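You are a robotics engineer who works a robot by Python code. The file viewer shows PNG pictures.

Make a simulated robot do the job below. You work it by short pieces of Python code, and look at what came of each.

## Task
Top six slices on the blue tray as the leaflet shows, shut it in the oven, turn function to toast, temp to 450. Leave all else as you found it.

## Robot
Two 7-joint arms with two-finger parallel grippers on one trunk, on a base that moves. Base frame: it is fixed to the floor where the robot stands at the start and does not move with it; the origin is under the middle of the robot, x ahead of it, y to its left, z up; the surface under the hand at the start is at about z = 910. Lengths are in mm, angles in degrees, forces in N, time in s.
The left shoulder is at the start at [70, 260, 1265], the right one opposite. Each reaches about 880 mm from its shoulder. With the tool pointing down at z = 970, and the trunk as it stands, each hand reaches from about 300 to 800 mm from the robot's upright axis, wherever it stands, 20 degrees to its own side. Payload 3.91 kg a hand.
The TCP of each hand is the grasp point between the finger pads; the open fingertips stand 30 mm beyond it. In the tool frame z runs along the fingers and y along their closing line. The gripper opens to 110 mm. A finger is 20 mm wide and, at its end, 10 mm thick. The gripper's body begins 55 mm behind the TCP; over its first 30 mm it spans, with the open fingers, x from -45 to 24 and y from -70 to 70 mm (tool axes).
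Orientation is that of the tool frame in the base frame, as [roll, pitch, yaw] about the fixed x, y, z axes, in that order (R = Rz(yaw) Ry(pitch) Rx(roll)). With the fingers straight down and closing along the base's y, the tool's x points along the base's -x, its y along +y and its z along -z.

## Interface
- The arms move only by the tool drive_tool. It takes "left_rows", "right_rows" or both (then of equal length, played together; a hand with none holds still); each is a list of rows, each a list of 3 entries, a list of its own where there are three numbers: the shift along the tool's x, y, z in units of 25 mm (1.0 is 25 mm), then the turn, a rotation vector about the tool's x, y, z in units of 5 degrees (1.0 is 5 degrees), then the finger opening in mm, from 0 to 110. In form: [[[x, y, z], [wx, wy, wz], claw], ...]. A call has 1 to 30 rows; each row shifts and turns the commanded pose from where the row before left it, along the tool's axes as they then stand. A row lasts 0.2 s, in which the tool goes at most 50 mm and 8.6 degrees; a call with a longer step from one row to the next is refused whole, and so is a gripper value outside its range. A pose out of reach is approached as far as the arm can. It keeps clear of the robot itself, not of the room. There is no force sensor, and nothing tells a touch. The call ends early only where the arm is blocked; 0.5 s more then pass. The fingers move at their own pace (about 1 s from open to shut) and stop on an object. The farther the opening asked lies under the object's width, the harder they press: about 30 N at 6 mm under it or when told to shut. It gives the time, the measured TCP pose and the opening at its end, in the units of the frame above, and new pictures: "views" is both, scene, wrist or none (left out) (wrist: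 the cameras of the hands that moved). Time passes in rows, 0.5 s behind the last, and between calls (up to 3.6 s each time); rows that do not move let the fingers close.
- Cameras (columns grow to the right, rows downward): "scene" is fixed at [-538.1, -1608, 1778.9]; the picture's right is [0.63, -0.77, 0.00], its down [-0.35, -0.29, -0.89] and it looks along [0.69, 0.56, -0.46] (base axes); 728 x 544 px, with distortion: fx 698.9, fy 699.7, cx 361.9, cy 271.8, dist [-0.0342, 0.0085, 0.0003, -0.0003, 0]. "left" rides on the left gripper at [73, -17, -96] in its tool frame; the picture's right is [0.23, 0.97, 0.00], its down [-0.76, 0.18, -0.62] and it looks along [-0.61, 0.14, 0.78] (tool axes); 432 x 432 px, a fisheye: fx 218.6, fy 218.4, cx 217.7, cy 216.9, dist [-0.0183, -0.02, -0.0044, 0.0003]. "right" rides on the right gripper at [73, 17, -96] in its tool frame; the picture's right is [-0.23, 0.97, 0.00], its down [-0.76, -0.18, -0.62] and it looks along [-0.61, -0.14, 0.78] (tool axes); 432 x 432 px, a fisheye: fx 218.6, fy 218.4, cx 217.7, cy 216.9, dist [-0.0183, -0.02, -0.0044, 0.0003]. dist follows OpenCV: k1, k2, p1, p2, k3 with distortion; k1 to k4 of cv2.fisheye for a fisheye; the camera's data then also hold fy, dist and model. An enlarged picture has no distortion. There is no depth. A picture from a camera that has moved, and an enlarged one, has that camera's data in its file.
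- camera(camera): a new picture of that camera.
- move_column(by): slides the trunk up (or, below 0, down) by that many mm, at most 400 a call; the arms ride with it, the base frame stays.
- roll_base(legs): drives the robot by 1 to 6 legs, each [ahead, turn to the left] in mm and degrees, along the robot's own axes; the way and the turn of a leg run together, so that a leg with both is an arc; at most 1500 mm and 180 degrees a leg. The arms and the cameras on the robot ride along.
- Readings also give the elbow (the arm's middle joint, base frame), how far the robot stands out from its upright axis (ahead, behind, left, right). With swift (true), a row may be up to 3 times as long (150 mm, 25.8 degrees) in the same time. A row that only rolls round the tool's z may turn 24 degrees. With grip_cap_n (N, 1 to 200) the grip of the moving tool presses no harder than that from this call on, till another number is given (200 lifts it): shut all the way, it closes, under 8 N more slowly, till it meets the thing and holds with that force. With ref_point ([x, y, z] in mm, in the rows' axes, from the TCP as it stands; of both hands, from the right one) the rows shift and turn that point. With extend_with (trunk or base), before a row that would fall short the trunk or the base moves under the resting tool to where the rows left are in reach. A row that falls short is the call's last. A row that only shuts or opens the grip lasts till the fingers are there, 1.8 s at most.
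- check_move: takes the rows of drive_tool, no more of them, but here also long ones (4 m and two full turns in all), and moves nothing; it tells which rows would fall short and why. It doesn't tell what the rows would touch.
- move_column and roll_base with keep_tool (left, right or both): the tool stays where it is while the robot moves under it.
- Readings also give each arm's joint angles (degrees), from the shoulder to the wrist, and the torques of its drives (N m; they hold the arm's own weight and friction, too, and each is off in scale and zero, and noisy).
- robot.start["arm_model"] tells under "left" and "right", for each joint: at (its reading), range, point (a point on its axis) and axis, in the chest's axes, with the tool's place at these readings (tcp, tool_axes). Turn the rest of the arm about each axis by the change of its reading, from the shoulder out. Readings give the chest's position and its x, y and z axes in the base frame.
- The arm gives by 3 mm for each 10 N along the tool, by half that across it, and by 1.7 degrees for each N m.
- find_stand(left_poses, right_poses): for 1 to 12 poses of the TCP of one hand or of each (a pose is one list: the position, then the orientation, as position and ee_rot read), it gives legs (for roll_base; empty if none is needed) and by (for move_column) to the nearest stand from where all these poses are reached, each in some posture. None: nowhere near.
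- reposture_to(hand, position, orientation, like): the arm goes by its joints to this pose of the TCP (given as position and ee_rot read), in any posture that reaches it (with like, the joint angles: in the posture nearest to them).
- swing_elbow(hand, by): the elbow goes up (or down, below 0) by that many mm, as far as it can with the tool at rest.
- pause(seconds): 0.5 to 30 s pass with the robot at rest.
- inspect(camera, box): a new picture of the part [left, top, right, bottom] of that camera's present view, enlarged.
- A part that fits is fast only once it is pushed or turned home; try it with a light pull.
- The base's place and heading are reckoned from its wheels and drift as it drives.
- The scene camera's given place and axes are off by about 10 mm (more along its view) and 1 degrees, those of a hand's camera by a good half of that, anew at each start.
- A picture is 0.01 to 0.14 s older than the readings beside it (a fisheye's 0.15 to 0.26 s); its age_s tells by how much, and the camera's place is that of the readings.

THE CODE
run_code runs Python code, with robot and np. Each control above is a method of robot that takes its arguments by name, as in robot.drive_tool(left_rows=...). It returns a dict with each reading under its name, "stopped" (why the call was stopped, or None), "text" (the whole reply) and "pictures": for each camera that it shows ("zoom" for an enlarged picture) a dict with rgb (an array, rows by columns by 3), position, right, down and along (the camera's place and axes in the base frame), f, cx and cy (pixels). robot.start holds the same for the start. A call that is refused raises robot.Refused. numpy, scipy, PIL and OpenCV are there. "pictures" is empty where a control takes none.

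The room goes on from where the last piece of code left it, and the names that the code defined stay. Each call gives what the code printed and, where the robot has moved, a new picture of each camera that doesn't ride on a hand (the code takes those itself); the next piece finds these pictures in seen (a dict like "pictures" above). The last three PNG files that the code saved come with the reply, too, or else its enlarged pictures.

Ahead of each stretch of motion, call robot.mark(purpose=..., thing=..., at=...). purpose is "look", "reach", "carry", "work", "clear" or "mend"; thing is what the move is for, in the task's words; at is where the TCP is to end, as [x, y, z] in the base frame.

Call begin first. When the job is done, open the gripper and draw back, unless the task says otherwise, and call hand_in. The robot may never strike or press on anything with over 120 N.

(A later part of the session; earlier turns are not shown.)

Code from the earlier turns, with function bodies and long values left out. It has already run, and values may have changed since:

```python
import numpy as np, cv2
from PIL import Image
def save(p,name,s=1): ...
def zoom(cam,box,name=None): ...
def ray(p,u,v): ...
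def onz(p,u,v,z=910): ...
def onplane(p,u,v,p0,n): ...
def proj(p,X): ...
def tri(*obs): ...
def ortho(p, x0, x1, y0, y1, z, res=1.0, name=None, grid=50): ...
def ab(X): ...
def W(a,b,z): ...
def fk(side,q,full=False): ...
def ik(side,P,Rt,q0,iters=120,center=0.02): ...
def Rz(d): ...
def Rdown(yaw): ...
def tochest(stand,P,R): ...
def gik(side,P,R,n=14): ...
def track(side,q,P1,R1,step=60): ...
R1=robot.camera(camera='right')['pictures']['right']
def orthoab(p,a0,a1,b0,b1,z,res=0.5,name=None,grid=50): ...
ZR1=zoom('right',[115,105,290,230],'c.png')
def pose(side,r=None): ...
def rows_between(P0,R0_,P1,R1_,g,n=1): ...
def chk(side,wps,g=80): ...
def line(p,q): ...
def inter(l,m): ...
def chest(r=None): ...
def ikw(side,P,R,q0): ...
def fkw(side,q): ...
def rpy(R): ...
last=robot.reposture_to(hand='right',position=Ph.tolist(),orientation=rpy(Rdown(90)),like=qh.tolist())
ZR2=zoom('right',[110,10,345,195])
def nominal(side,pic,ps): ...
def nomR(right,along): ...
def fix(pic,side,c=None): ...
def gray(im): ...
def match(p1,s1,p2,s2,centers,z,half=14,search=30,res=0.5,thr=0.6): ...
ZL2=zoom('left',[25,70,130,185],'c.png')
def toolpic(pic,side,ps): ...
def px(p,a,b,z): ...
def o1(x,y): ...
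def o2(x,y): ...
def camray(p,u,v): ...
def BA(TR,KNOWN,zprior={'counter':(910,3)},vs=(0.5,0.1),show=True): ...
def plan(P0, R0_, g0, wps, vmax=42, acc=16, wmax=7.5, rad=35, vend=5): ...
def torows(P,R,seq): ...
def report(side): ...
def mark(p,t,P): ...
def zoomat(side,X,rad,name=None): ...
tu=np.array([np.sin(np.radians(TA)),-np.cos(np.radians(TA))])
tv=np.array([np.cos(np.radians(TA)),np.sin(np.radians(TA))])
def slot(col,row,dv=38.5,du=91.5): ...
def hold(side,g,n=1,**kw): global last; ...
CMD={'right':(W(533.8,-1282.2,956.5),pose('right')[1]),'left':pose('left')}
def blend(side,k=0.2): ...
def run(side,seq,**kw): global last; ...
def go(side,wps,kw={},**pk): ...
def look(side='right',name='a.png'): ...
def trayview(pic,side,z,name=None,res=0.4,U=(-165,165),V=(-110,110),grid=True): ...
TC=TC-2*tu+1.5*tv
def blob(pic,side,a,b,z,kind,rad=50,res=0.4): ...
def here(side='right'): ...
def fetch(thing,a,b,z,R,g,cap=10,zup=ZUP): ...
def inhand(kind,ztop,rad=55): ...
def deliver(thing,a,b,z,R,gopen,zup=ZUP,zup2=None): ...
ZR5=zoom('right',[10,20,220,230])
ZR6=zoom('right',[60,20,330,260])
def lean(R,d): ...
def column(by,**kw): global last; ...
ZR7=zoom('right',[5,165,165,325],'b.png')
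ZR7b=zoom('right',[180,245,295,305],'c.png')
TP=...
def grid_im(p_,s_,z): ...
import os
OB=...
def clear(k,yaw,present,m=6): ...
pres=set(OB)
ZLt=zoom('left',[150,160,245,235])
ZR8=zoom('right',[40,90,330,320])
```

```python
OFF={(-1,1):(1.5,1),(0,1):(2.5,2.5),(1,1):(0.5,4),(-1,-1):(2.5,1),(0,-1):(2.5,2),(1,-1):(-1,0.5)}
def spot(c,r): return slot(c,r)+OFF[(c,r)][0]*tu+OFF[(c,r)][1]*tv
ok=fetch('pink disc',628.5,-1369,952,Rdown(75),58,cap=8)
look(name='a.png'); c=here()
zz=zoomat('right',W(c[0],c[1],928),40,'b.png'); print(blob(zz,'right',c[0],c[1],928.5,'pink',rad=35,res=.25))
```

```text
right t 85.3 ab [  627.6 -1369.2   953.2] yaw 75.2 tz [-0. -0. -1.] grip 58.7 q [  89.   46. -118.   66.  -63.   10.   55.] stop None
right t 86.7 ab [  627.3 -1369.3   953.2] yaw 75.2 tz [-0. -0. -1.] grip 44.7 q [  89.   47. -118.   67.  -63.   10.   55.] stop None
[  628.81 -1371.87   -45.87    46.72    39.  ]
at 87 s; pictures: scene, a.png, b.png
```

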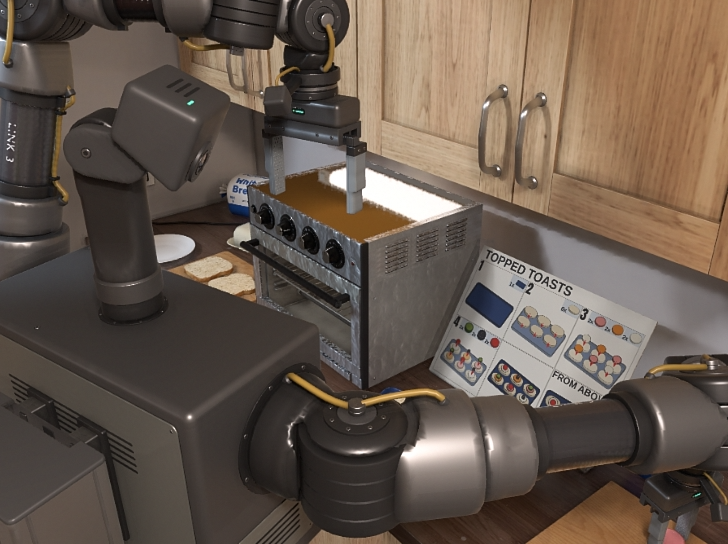

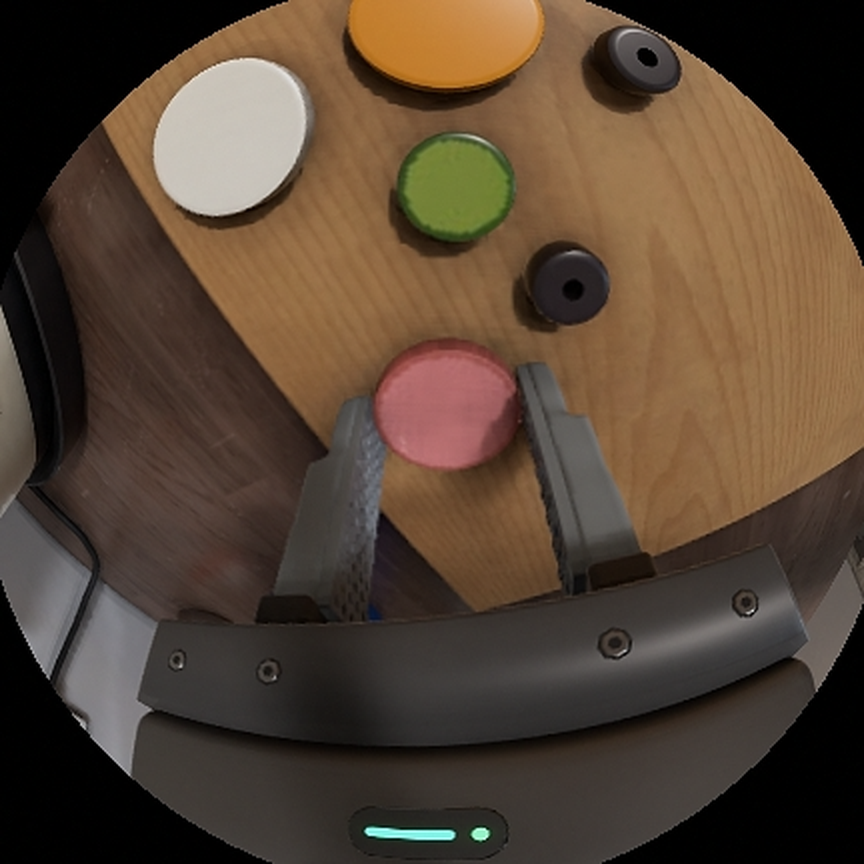

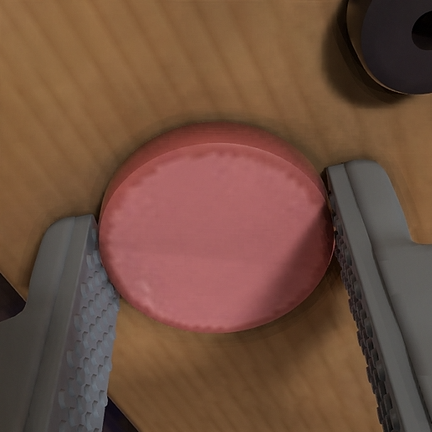

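```python
ok=deliver('pink disc',*spot(1,1),959,Rdown(97),56)
look(name='a.png'); c=here()
zz=zoomat('right',W(c[0],c[1],930),55,'b.png')
```

```text
right t 90.0 ab [  585.5 -1035.7   959.7] yaw 97.0 tz [ 0. -0. -1.] grip 44.6 q [  88.   10. -114.   60.  -67.   10.   63.] stop None
right t 90.5 ab [  585.7 -1035.6   959.7] yaw 96.9 tz [ 0. -0. -1.] grip 55.5 q [  88.   10. -114.   60.  -67.   10.   63.] stop None
at 91 s; pictures: scene, a.png, b.png
```

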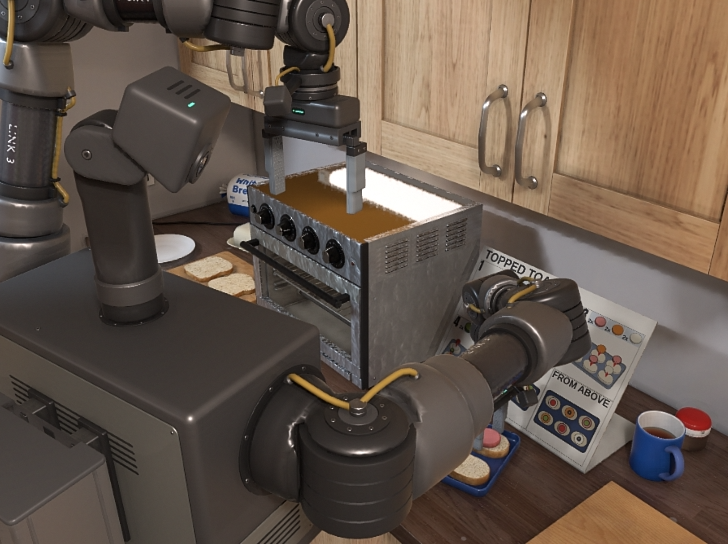

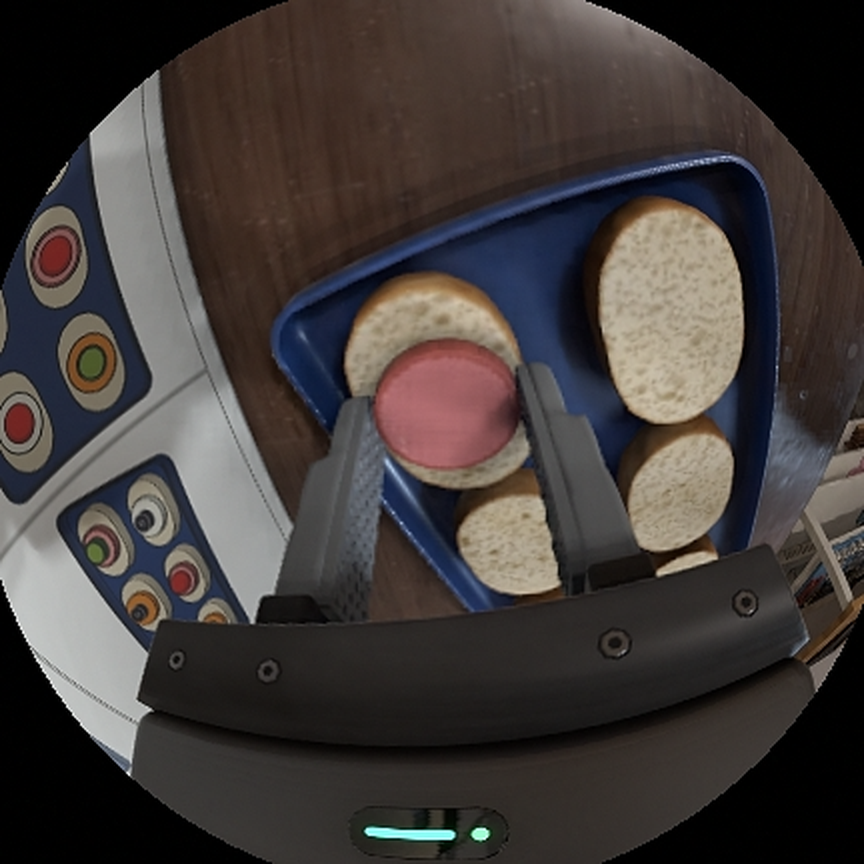

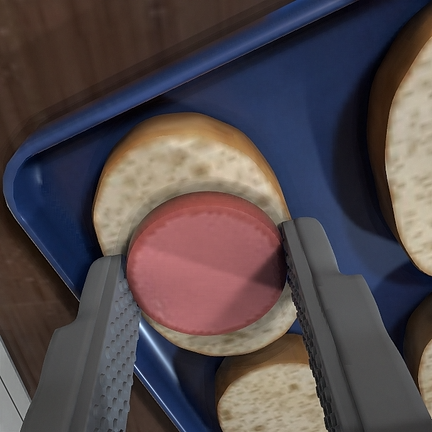

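```python
r=chk('right',[(W(585,-1035,1008),Rdown(97)),(W(577,-1547.5,1008),Rdown(135)),(W(577,-1547.5,952),Rdown(135)),(W(577,-1547.5,1014),Rdown(135)),(W(*spot(0,1),1008),Rdown(100)),(W(*spot(0,1),959),Rdown(100))]); print(r['text'])
if 'every row' in r['text']:
    ok=fetch('orange disc',577,-1547.5,952,Rdown(135),57,cap=8)
    look(name='a.png'); c=here()
    zz=zoomat('right',W(c[0],c[1],928),40,'b.png'); print(blob(zz,'right',c[0],c[1],928.5,'orange',rad=35,res=.25))
```

```text
every row is in reach
right t 94.5 ab [  578.7 -1548.8   954.3] yaw 134.8 tz [ 0.  0. -1.] grip 55.9 q [  90.   64. -122.   64.  -60.   13.  -24.] stop None
right t 95.7 ab [  577.5 -1548.4   953.8] yaw 134.9 tz [ 0.  0. -1.] grip 45.0 q [  90.   64. -122.   65.  -60.   13.  -24.] stop None
[  564.94 -1533.45   -40.01    40.1     18.63]
at 96 s; pictures: scene, a.png, b.png
```

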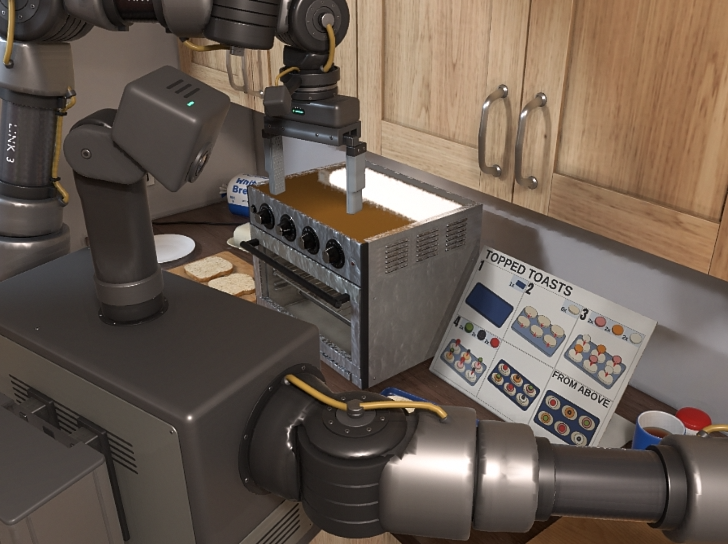

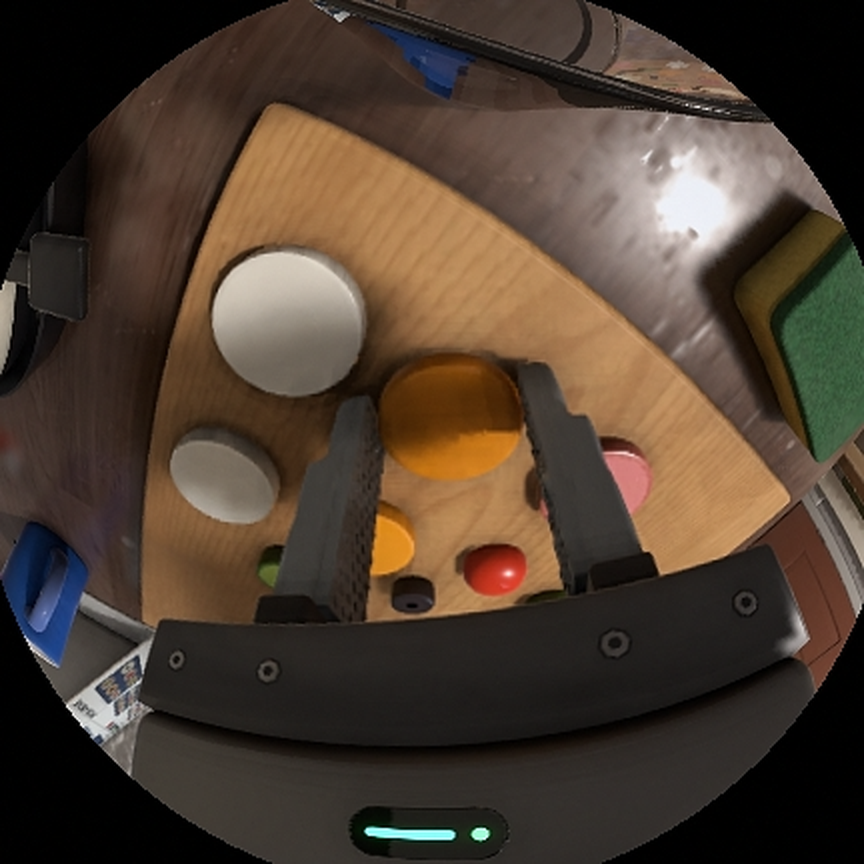

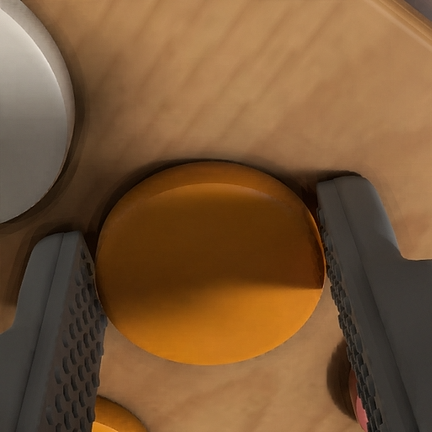

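```python
def toolcam(pic,side='right'):
    q=dict(pic); sg=1 if side=='right' else -1
    q['position']=np.array([72.6,17.4*sg,-96.]); Rm=nomR([-0.229*sg,0.973,0],[-0.607,-0.143*sg,0.782])
    q['right'],q['down'],q['along']=Rm.T
    return fix(q,side)
def toolview(pic,zt,rad=40,res=0.25,side='right'):
    g=np.arange(-rad,rad,res); YY,XX=np.meshgrid(g,-g)
    uv=proj(toolcam(pic,side),np.stack([XX.ravel(),YY.ravel(),np.full(XX.size,zt)],1)).astype(np.float32)
    return cv2.remap(pic['rgb'].astype(np.uint8),uv[:,0].reshape(XX.shape),uv[:,1].reshape(XX.shape),cv2.INTER_CUBIC)
def seat(zt,r,name=None):
    # far (-x) half of the top outline, matched with a circle of radius r
    pic=zoom('right',[175,155,275,255]); rad=40; res=.25
    im=toolview(pic,zt); f=cv2.GaussianBlur(np.log(im.astype(np.float32)+12),(0,0),1.5)
    gx=cv2.Sobel(f,cv2.CV_32F,1,0); gy=cv2.Sobel(f,cv2.CV_32F,0,1)
    t=np.radians(np.linspace(25,155,50)); best=(-1,)
    for x in np.arange(-10,10,.25):
        for y in np.arange(-2,2.1,.5):
            c=np.clip(np.round((rad+y+r*np.cos(t))/res).astype(int),0,319); rr_=np.clip(np.round((rad-x+r*np.sin(t))/res).astype(int),0,319)
            sc=np.sqrt(np.linalg.norm(gx[rr_,c]*np.cos(t)[:,None]+gy[rr_,c]*np.sin(t)[:,None],axis=1)).mean()
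            if sc>best[0]: best=(sc,x,y)
    im=np.ascontiguousarray(im); cv2.circle(im,(int((rad+best[2])/res),int((rad-best[1])/res)),int(r/res),(0,255,0),1); cv2.drawMarker(im,(160,160),(0,255,255),cv2.MARKER_CROSS,12,1)
    if name: Image.fromarray(im).save(name)
    return best[1],best[2],im
x,y,im=seat(24,22.3,'a.png'); print(x,y)
pr=fix(look(name=None),'right'); print(ab(pr['position']))
for u,v in ((250,21),(300,38),(350,52)):
    o,d=ray(pr,u,v); o=ab(o); d=ab(d)
    print([(round(z),np.round(np.linalg.norm((o+d*(z-o[2])/d[2])[:2]-[637,-1658]))) for z in (990,1000,1010,1020)])
```

```text
-5.0 -1.5
[  623.64 -1611.77  1037.31]
[(990, np.float64(34.0)), (1000, np.float64(37.0)), (1010, np.float64(40.0)), (1020, np.float64(43.0))]
[(990, np.float64(36.0)), (1000, np.float64(38.0)), (1010, np.float64(41.0)), (1020, np.float64(43.0))]
[(990, np.float64(40.0)), (1000, np.float64(40.0)), (1010, np.float64(40.0)), (1020, np.float64(43.0))]
at 96 s; pictures: a.png
```

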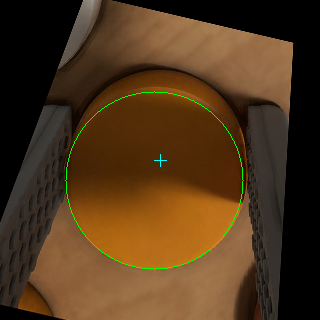

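```python
def put(thing,c,r,z,yaw,g,x=0.):
    R=Rdown(yaw); p=spot(c,r)-x*ab(R[:,0])[:2]
    return deliver(thing,*p,z,R,g)
ok=put('orange disc',0,1,959,102,56,-4.2)
p1=look(name=None)
if ok: ok=fetch('pink disc',514.5,-1545,952,Rdown(97),58,cap=8)
p2=look(name=None); x,y,im=seat(24,22.3,'b.png'); print(x,y)
def pair(p1,p2,name='a.png'): Image.fromarray(np.hstack([p1['rgb'],p2['rgb']]).astype(np.uint8)).resize((1296,648),Image.LANCZOS).save(name)
pair(p1,p2)
```

```text
right t 100.2 ab [ 558.6 -954.   959.6] yaw 102.2 tz [ 0.  0. -1.] grip 45.3 q [  87.   -2. -114.   51.  -68.   12.   61.] stop None
right t 100.7 ab [ 558.7 -953.8  959.6] yaw 102.2 tz [ 0. -0. -1.] grip 56.2 q [  87.   -2. -115.   51.  -68.   12.   61.] stop None
right t 105.2 ab [  514.2 -1544.9   953.7] yaw 97.3 tz [ 0.  0. -1.] grip 56.8 q [  94.   74. -123.   83.  -61.    5.   20.] stop None
right t 106.3 ab [  514.4 -1544.5   953.7] yaw 96.8 tz [ 0.  0. -1.] grip 45.0 q [  94.   74. -123.   83.  -61.    4.   20.] stop None
1.0 -1.0
at 106 s; pictures: scene, b.png, a.png
```

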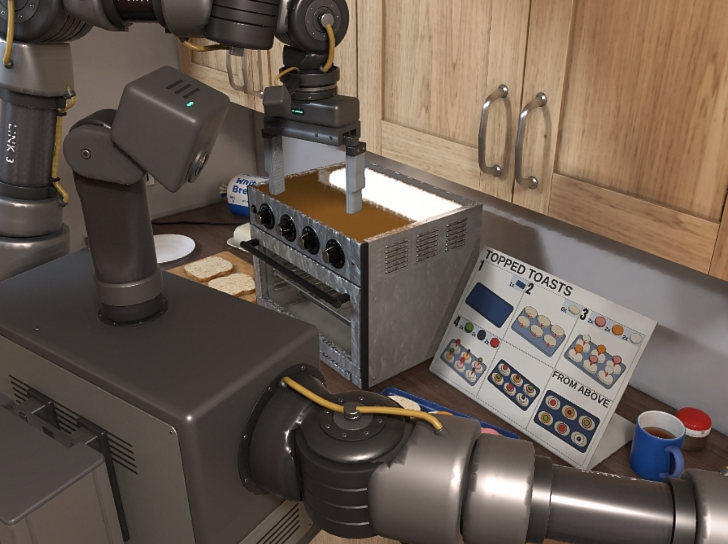

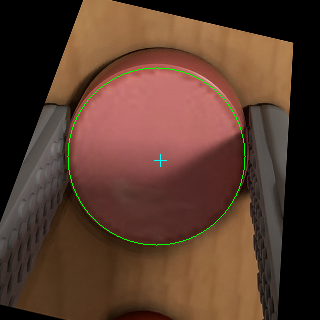

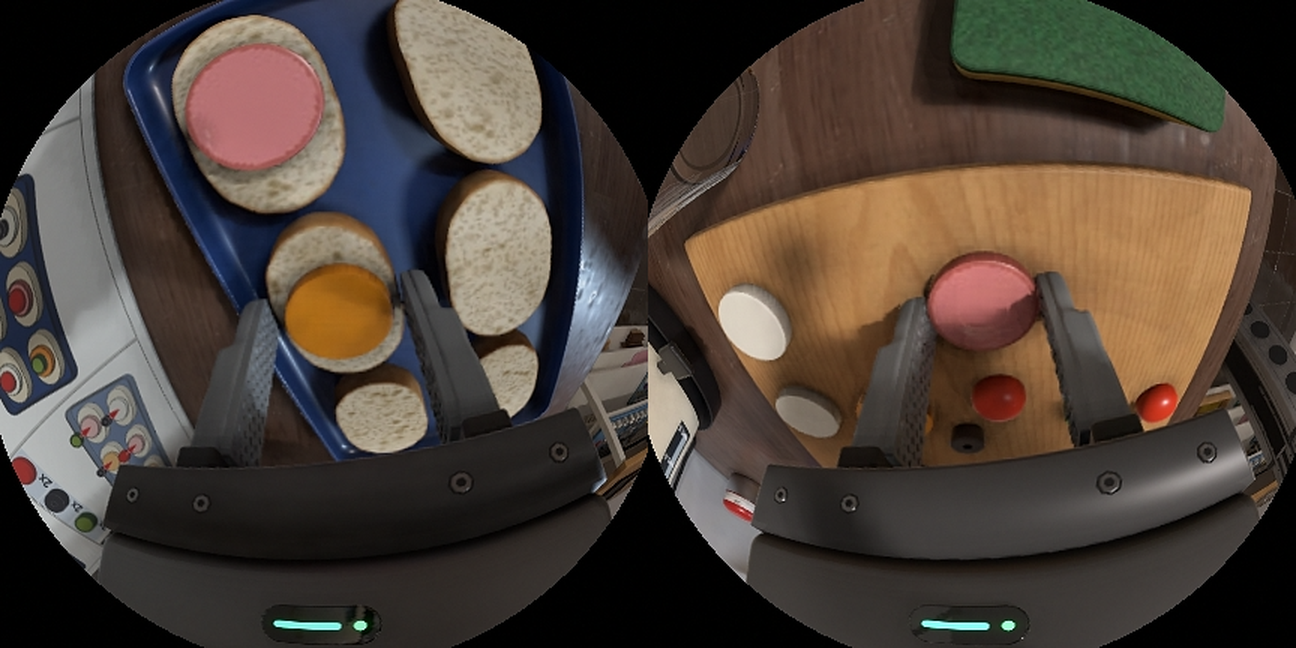

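```python
ok=put('pink disc',0,-1,959,100,56,1.0)
p1=look(name=None)
if ok:
    h=here(); r=chk('right',[(W(h[0],h[1],1008),Rdown(100)),(W(638,-1547,1008),Rdown(55)),(W(638,-1547,951),Rdown(55))]); print(r['text'])
    if 'every row' in r['text']: ok=fetch('white disc',638,-1547,951.5,Rdown(55),58,cap=8)
p2=look(name=None); x,y,im=seat(24,22.3,'b.png'); print(x,y)
pair(p1,p2)
```

```text
right t 110.5 ab [ 484.2 -973.8  960.1] yaw 100.0 tz [ 0.  0. -1.] grip 44.5 q [  89.    6. -114.   79.  -66.    3.   82.] stop None
right t 111.1 ab [ 483.7 -973.4  959.7] yaw 100.1 tz [ 0.  0. -1.] grip 54.9 q [  89.    5. -114.   79.  -66.    3.   82.] stop None
every row is in reach
right t 115.8 ab [  637.2 -1547.1   953.6] yaw 55.0 tz [ 0.  0. -1.] grip 57.1 q [  85.   50. -126.   38.  -60.   28.   48.] stop None
right t 117.2 ab [  636.6 -1546.6   953.9] yaw 55.0 tz [ 0. -0. -1.] grip 44.5 q [  85.   50. -126.   38.  -60.   28.   49.] stop None
3.0 -1.0
at 117 s; pictures: scene, b.png, a.png
```

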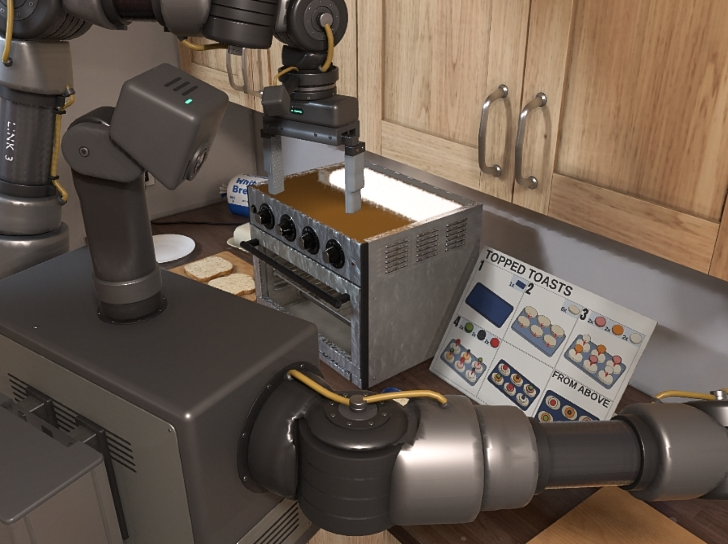

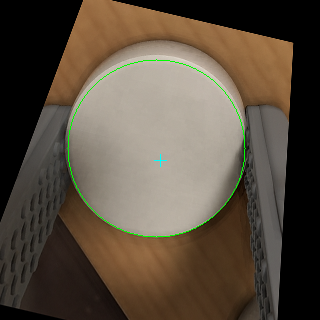

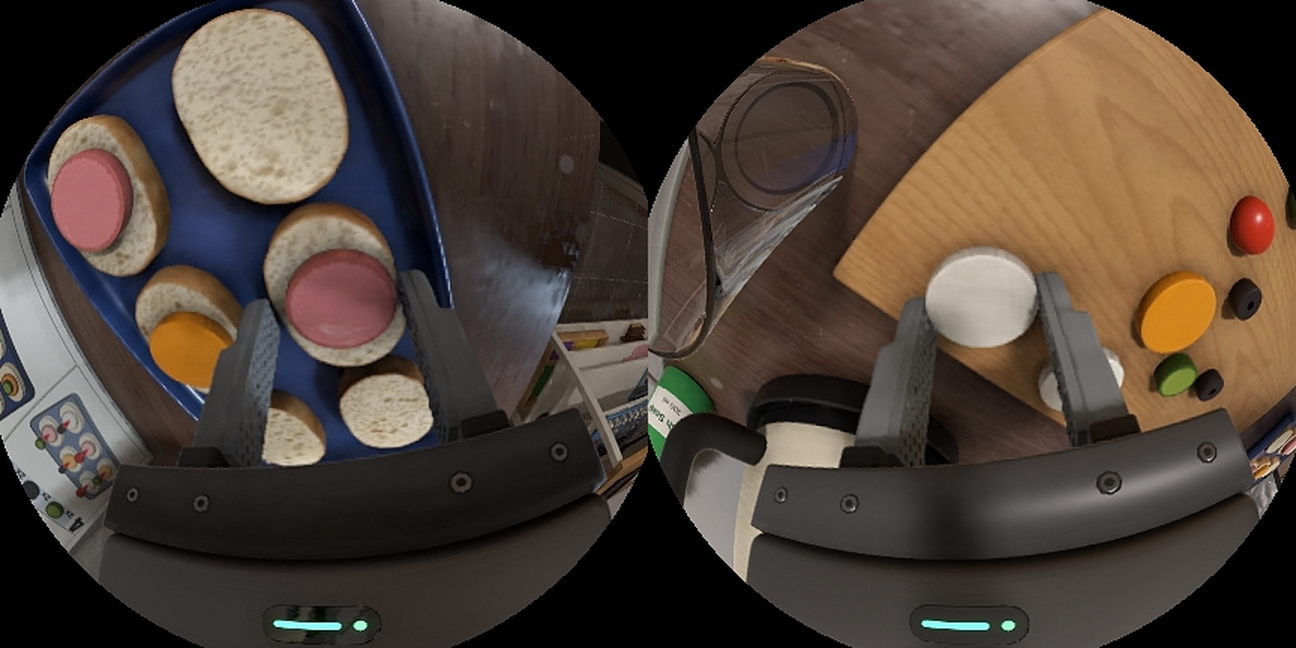

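```python
ok=put('white disc',1,-1,958.5,90,56,3.0)
p1=look(name=None)
if ok: ok=fetch('white disc',638,-1473,951.5,Rdown(135),57,cap=8)
p2=look(name=None); x,y,im=seat(24,22.3,'b.png'); print(x,y)
pair(p1,p2)
```

```text
right t 121.2 ab [  506.5 -1054.    960.1] yaw 90.2 tz [-0. -0. -1.] grip 44.5 q [  90.   17. -114.   87.  -66.    1.   87.] stop None
right t 121.7 ab [  505.6 -1054.3   959.7] yaw 90.2 tz [-0. -0. -1.] grip 55.3 q [  90.   17. -114.   87.  -66.    1.   87.] stop None
right t 125.4 ab [  635.8 -1472.2   954. ] yaw 135.1 tz [ 0.  0. -1.] grip 56.3 q [  87.   51. -120.   52.  -62.   18.  -21.] stop None
right t 126.7 ab [  635.9 -1472.5   954. ] yaw 135.0 tz [ 0.  0. -1.] grip 45.6 q [  87.   51. -120.   53.  -62.   17.  -21.] stop None
-0.5 -1.0
at 127 s; pictures: scene, b.png, a.png
```

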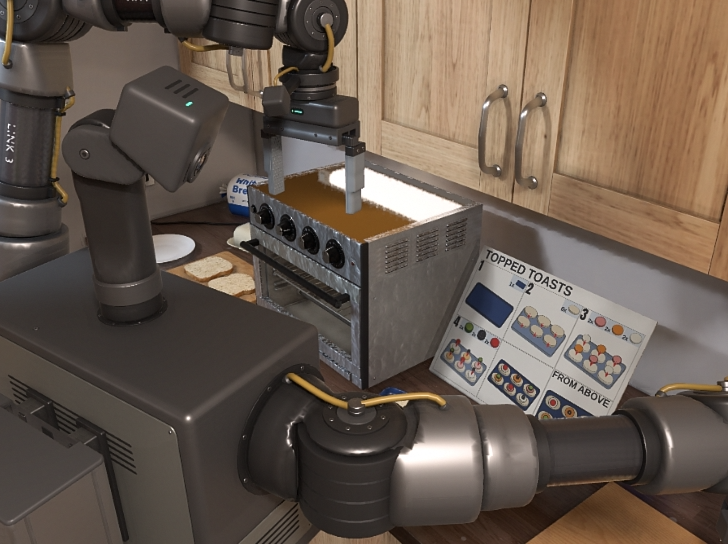

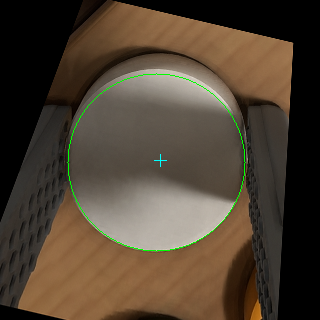

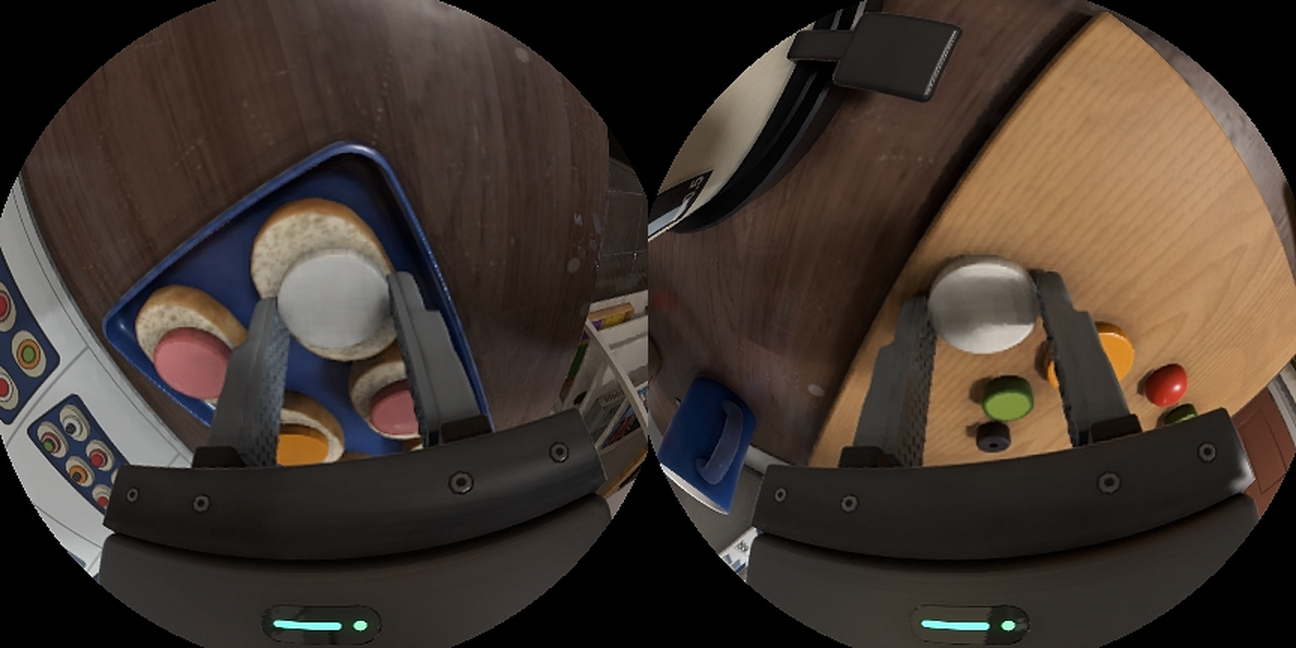

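```python
h=here(); r=chk('right',[(W(h[0],h[1],1014),Rdown(135)),(W(*spot(-1,1),1008),Rdown(102)),(W(*spot(-1,1),959),Rdown(102))]); print(r['text'])
if 'every row' in r['text']:
    ok=put('white disc',-1,1,959.5,102,56,0)
    p1=look(name=None)
    if ok: ok=fetch('orange disc',577,-1473,953,Rdown(102),57,cap=8)
    p2=look(name=None); x,y,im=seat(24,22.3,'b.png'); print(x,y)
    pair(p1,p2)
```

```text
every row is in reach
right t 131.3 ab [ 529.  -863.7  958.8] yaw 101.8 tz [ 0.01  0.   -1.  ] grip 45.4 q [  84.  -22. -133.   26.  -64.   33.   64.] stop None
right t 131.8 ab [ 528.7 -863.5  958.4] yaw 101.9 tz [ 0.  0. -1.] grip 56.2 q [  84.  -22. -133.   26.  -64.   33.   64.] stop None
right t 136.2 ab [  576.8 -1474.2   953. ] yaw 101.8 tz [-0. -0. -1.] grip 55.9 q [  93.   61. -124.   76.  -59.    9.   22.] stop None
right t 137.6 ab [  576.7 -1474.    953. ] yaw 101.8 tz [-0. -0. -1.] grip 44.5 q [  93.   61. -124.   76.  -60.    9.   22.] stop None
-2.5 -1.5
at 138 s; pictures: scene, b.png, a.png
```

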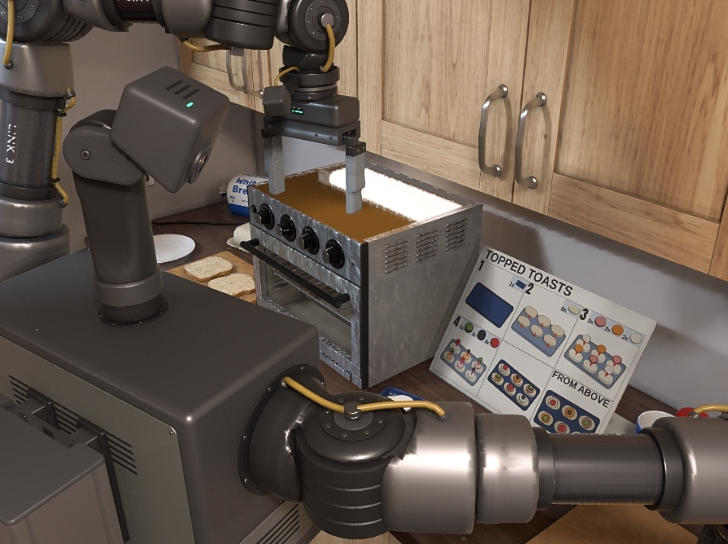

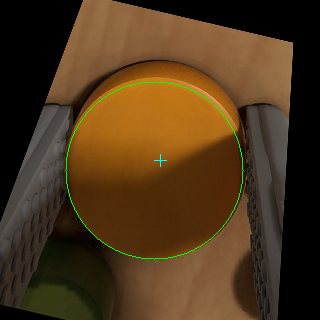

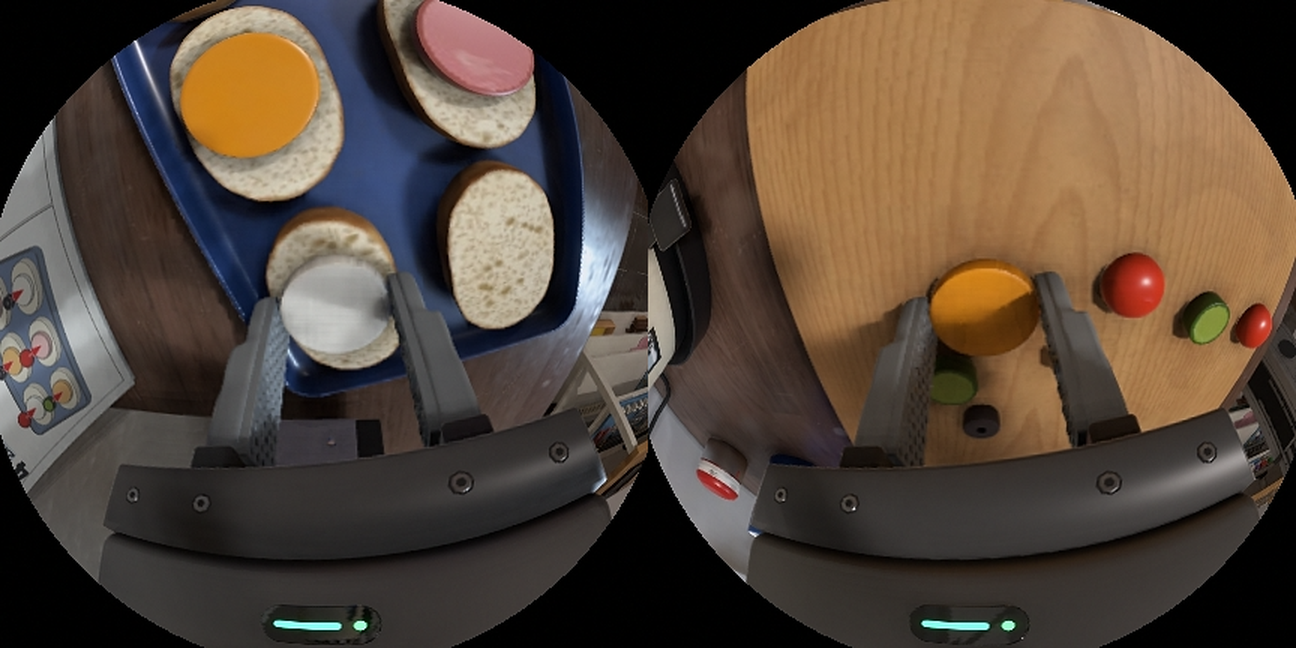

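```python
ok=put('orange disc',-1,-1,959.5,102,56,-2)
p1=look(name=None)
ZR9=zoom('right',[60,0,340,280]); trayview(ZR9,'right',935.5,'c.png',res=0.35)
ZUP=1012
if ok: ok=fetch('olive',580.5,-1393,954,Rdown(102),35,cap=8,zup=1012)
p2=look(name=None); x,y,im=seat(21,10,'b.png'); print(x,y)
pair(p1,p2)
```

```text
right t 142.0 ab [ 454.7 -889.5  959.9] yaw 101.8 tz [ 0.  0. -1.] grip 44.5 q [  88.   -8. -115.   66.  -66.    8.   82.] stop None
right t 142.6 ab [ 454.9 -888.1  959.1] yaw 101.8 tz [ 0. -0. -1.] grip 55.0 q [  88.   -9. -115.   66.  -66.    8.   82.] stop None
right t 147.2 ab [  580.5 -1393.5   953. ] yaw 101.9 tz [ 0. -0. -1.] grip 39.2 q [  92.   54. -123.   81.  -60.    6.   33.] stop None
right t 148.7 ab [  578.3 -1393.7   954. ] yaw 102.0 tz [ 0.  0. -1.] grip 21.1 q [  92.   54. -123.   81.  -60.    6.   33.] stop None
-0.25 -1.0
at 149 s; pictures: scene, c.png, b.png, a.png
```

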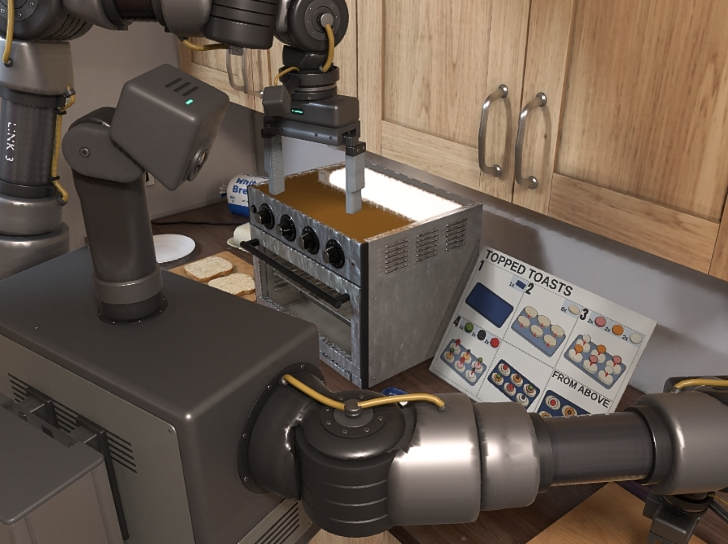

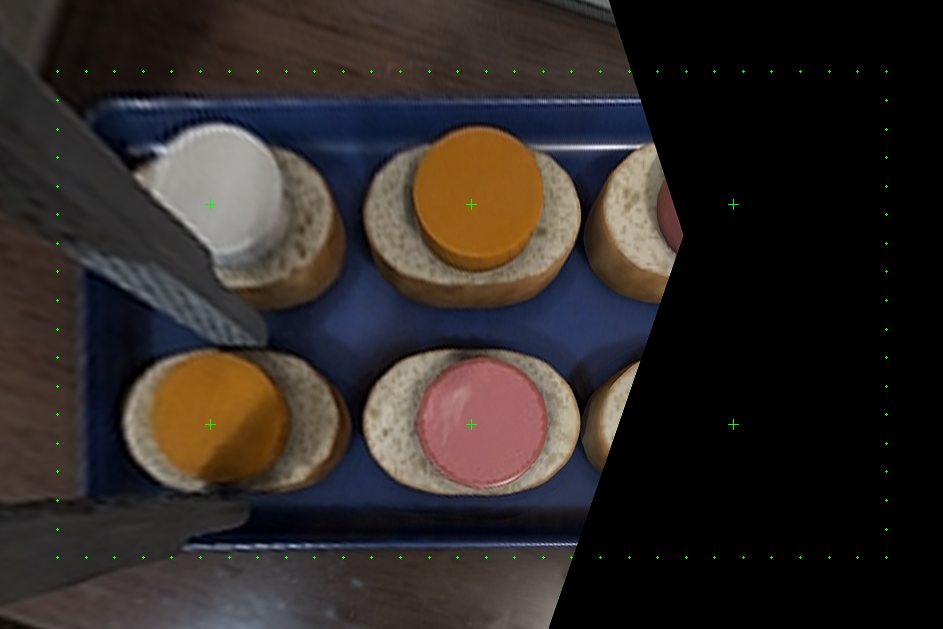

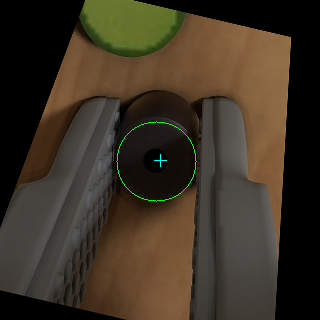

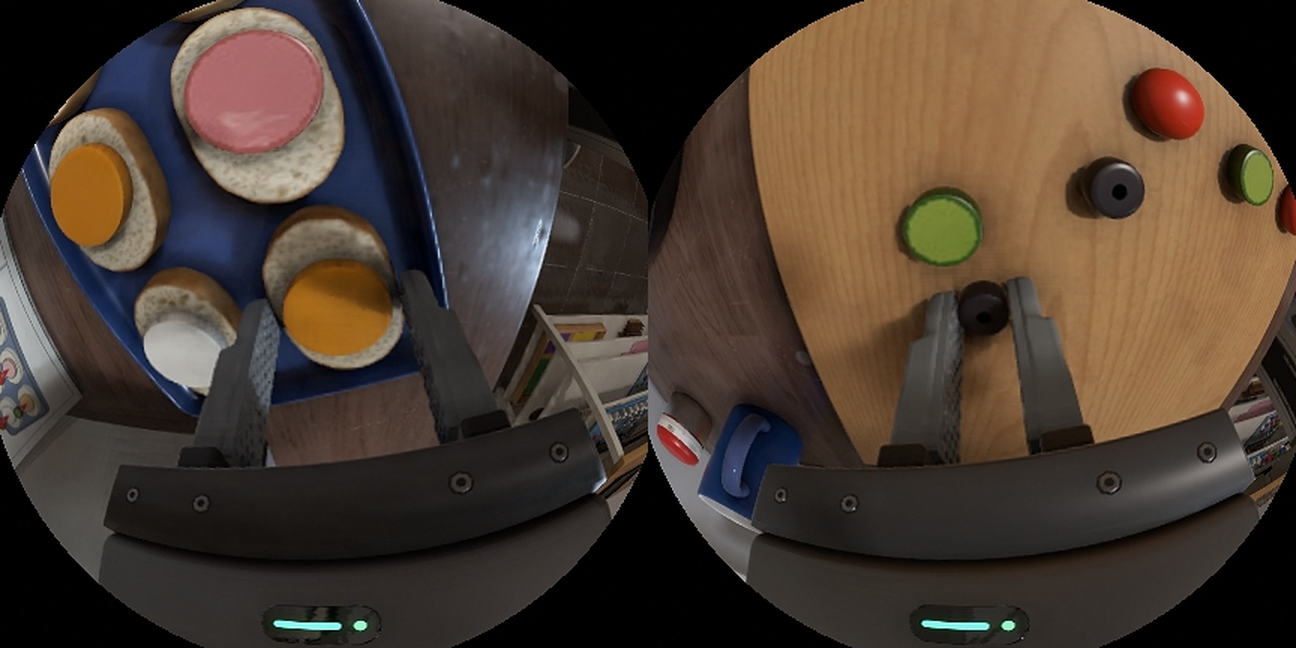

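```python
_plan=plan
def plan(P0,R0_,g0,wps,**k):
    seq=_plan(P0,R0_,0,[(w[0],w[1],i+1) for i,w in enumerate(wps)],**k)
    gs=[g0]+[w[2] for w in wps]
    return [(P,R,gs[min(len(wps),int(np.floor(x+0.85)))]) for P,R,x in seq]
def deliver(thing,a,b,z,R,gopen,zup=1012,zup2=None):
    h=here(); R0_=CMD['right'][1]
    mark('carry',thing,W(a,b,z))
    P,Rr=CMD['right']
    seq=plan(P,Rr,0,[(W(h[0],h[1],zup+2),R0_,0),(W(a,b,zup+4),R,0),(W(a,b,z),R,0)],rad=26,vend=3)
    if not run('right',seq): return False
    if last['right_grip_width']<5: print('EMPTY'); return False
    mark('clear',thing,W(a,b,zup))
    hold('right',gopen); blend('right'); return True
ok=put('olive',0,1,968.5,102,33,0)
p1=look(name=None)
if ok: ok=fetch('green slice',596,-1429.5,954,Rdown(97),41,cap=8,zup=1012)
p2=look(name=None); x,y,im=seat(21,13,'b.png'); print(x,y)
pair(p1,p2)
```

```text
right t 152.4 ab [ 559.2 -950.9  968.8] yaw 102.0 tz [ 0. -0. -1.] grip 20.8 q [  88.   -3. -116.   50.  -68.   14.   62.] stop None
right t 152.9 ab [ 559.7 -950.6  968.8] yaw 101.9 tz [ 0.  0. -1.] grip 32.5 q [  88.   -3. -116.   50.  -68.   14.   62.] stop None
right t 156.7 ab [  595.9 -1429.5   955.3] yaw 97.0 tz [ 0. -0. -1.] grip 40.3 q [  92.   55. -123.   74.  -60.    9.   31.] stop None
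right t 158.3 ab [  595.4 -1428.6   954. ] yaw 97.0 tz [-0. -0. -1.] grip 27.1 q [  92.   55. -123.   74.  -60.    9.   31.] stop None
-0.25 -1.0
at 158 s; pictures: scene, b.png, a.png
```

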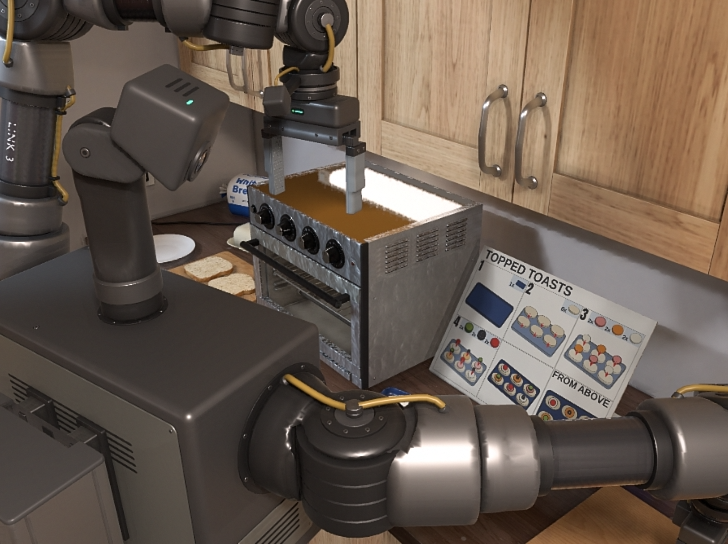

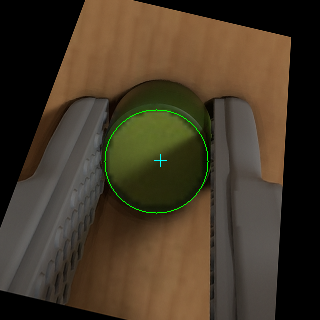

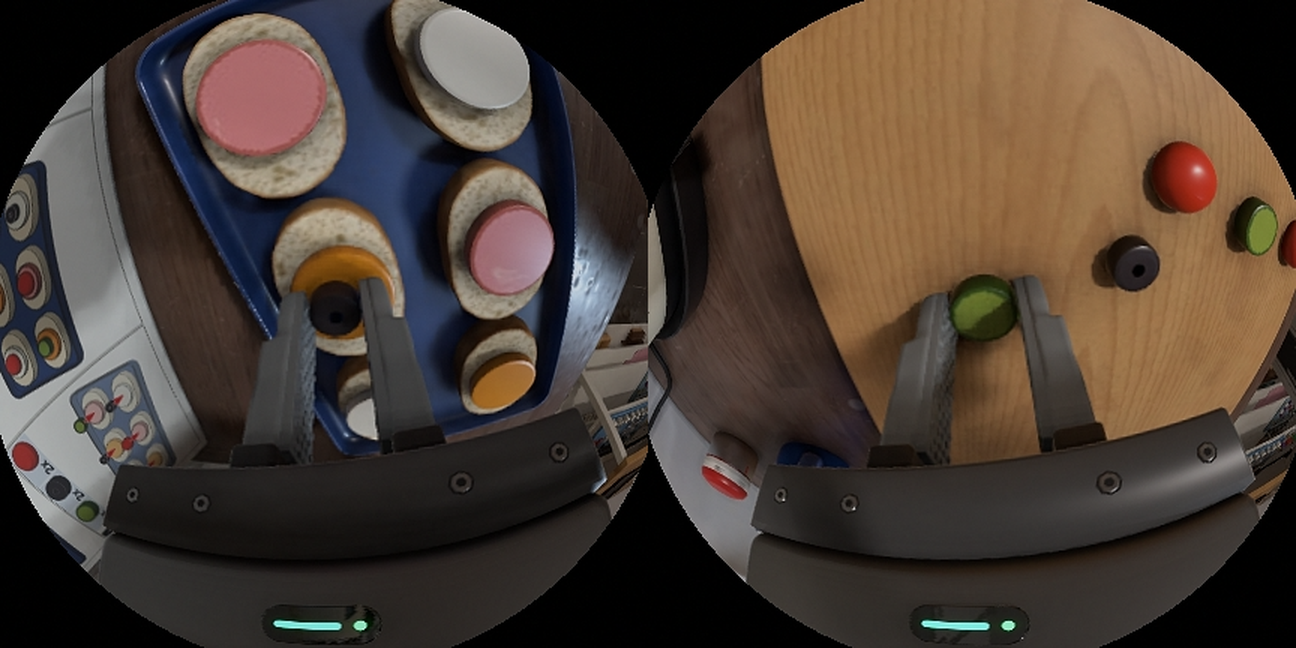

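```python
ok=put('green slice',1,1,968.5,97,39,0)
p1=look(name=None)
if ok: ok=fetch('olive',536,-1445.5,954,Rdown(80),35,cap=8,zup=1012)
p2=look(name=None); x,y,im=seat(21,10,'b.png'); print(x,y)
pair(p1,p2)
zz=zoomat('right',W(513,-1483,928),30,'c.png')
```

```text
right t 161.8 ab [  584.8 -1035.7   968.6] yaw 97.0 tz [ 0.  0. -1.] grip 27.1 q [  88.   10. -114.   60.  -68.   10.   63.] stop None
right t 162.4 ab [  586.7 -1034.7   967. ] yaw 97.0 tz [-0. -0. -1.] grip 38.9 q [  88.   10. -114.   60.  -68.   10.   63.] stop None
right t 166.2 ab [  536.3 -1446.3   954.4] yaw 80.2 tz [-0.  0. -1.] grip 35.7 q [  92.   65. -119.   89.  -63.    1.   51.] stop None
right t 167.6 ab [  534.  -1444.3   953.1] yaw 80.3 tz [-0.  0. -1.] grip 21.0 q [  92.   66. -119.   90.  -63.    1.   51.] stop None
0.75 -1.0
at 168 s; pictures: scene, b.png, a.png, c.png
```

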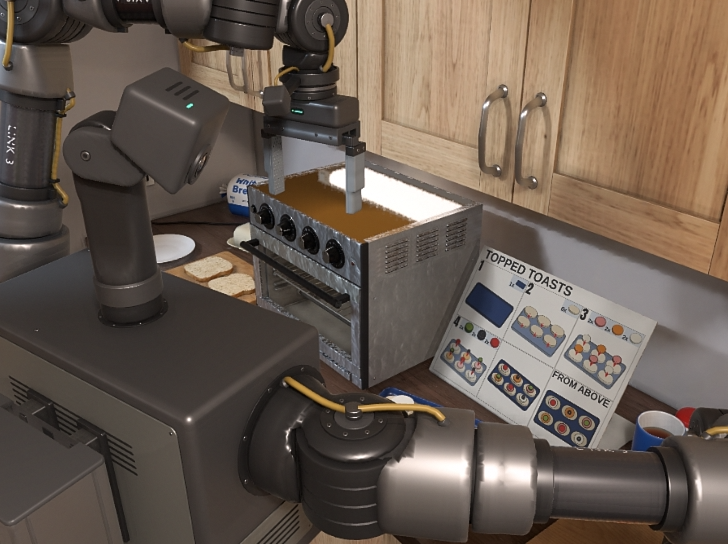

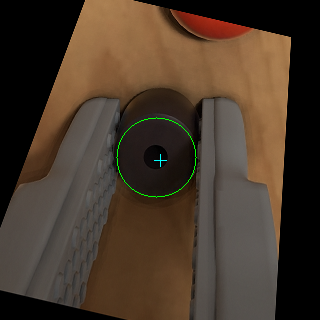

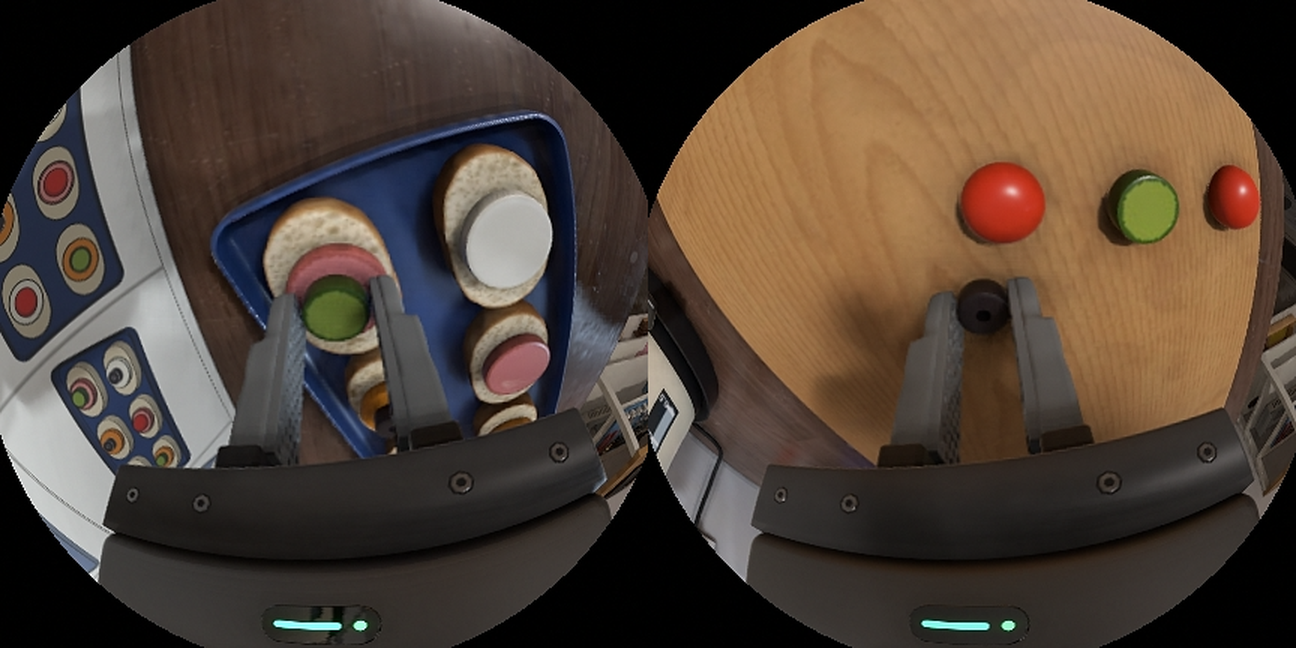

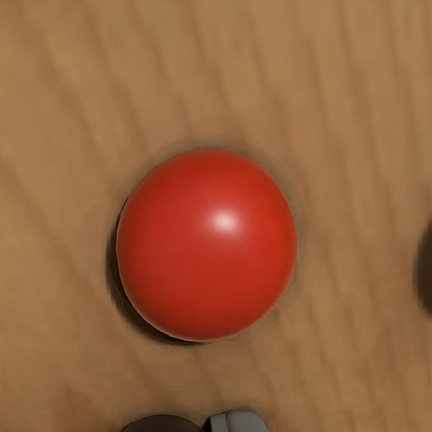

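```python
def tuv(p): d=np.array(p[:2])-TC; return np.array([d@tu,d@tv])
s=spot(1,-1); bw=blob(p1,'right',*s,935.5,'white',rad=40,res=.3); print(bw,tuv(bw),tuv(s))
trayview(p1,'right',935.5,'a.png',res=0.35); trayview(p1,'right',927.5,'b.png',res=0.35)
for k,kind,z in (('T1','red',926),('G2','green',933),('T2','red',926)):
    print(k,OB[k],blob(p2,'right',*OB[k][:2],z,kind,rad=30,res=.25))
```

```text
[  508.84 -1057.21    15.58    48.3     45.03] [ 89.51 -36.6 ] [ 90.5 -38. ]
T1 (513.5, -1483.5, 15) [  512.56 -1485.26    -3.66    29.8     28.36]
G2 (463.5, -1466, 13.5) [  461.78 -1468.94   -12.09    26.14    25.22]
T2 (412.5, -1459.5, 15) [  408.84 -1460.24    45.89    34.56    28.3 ]
at 168 s; pictures: a.png, b.png
```

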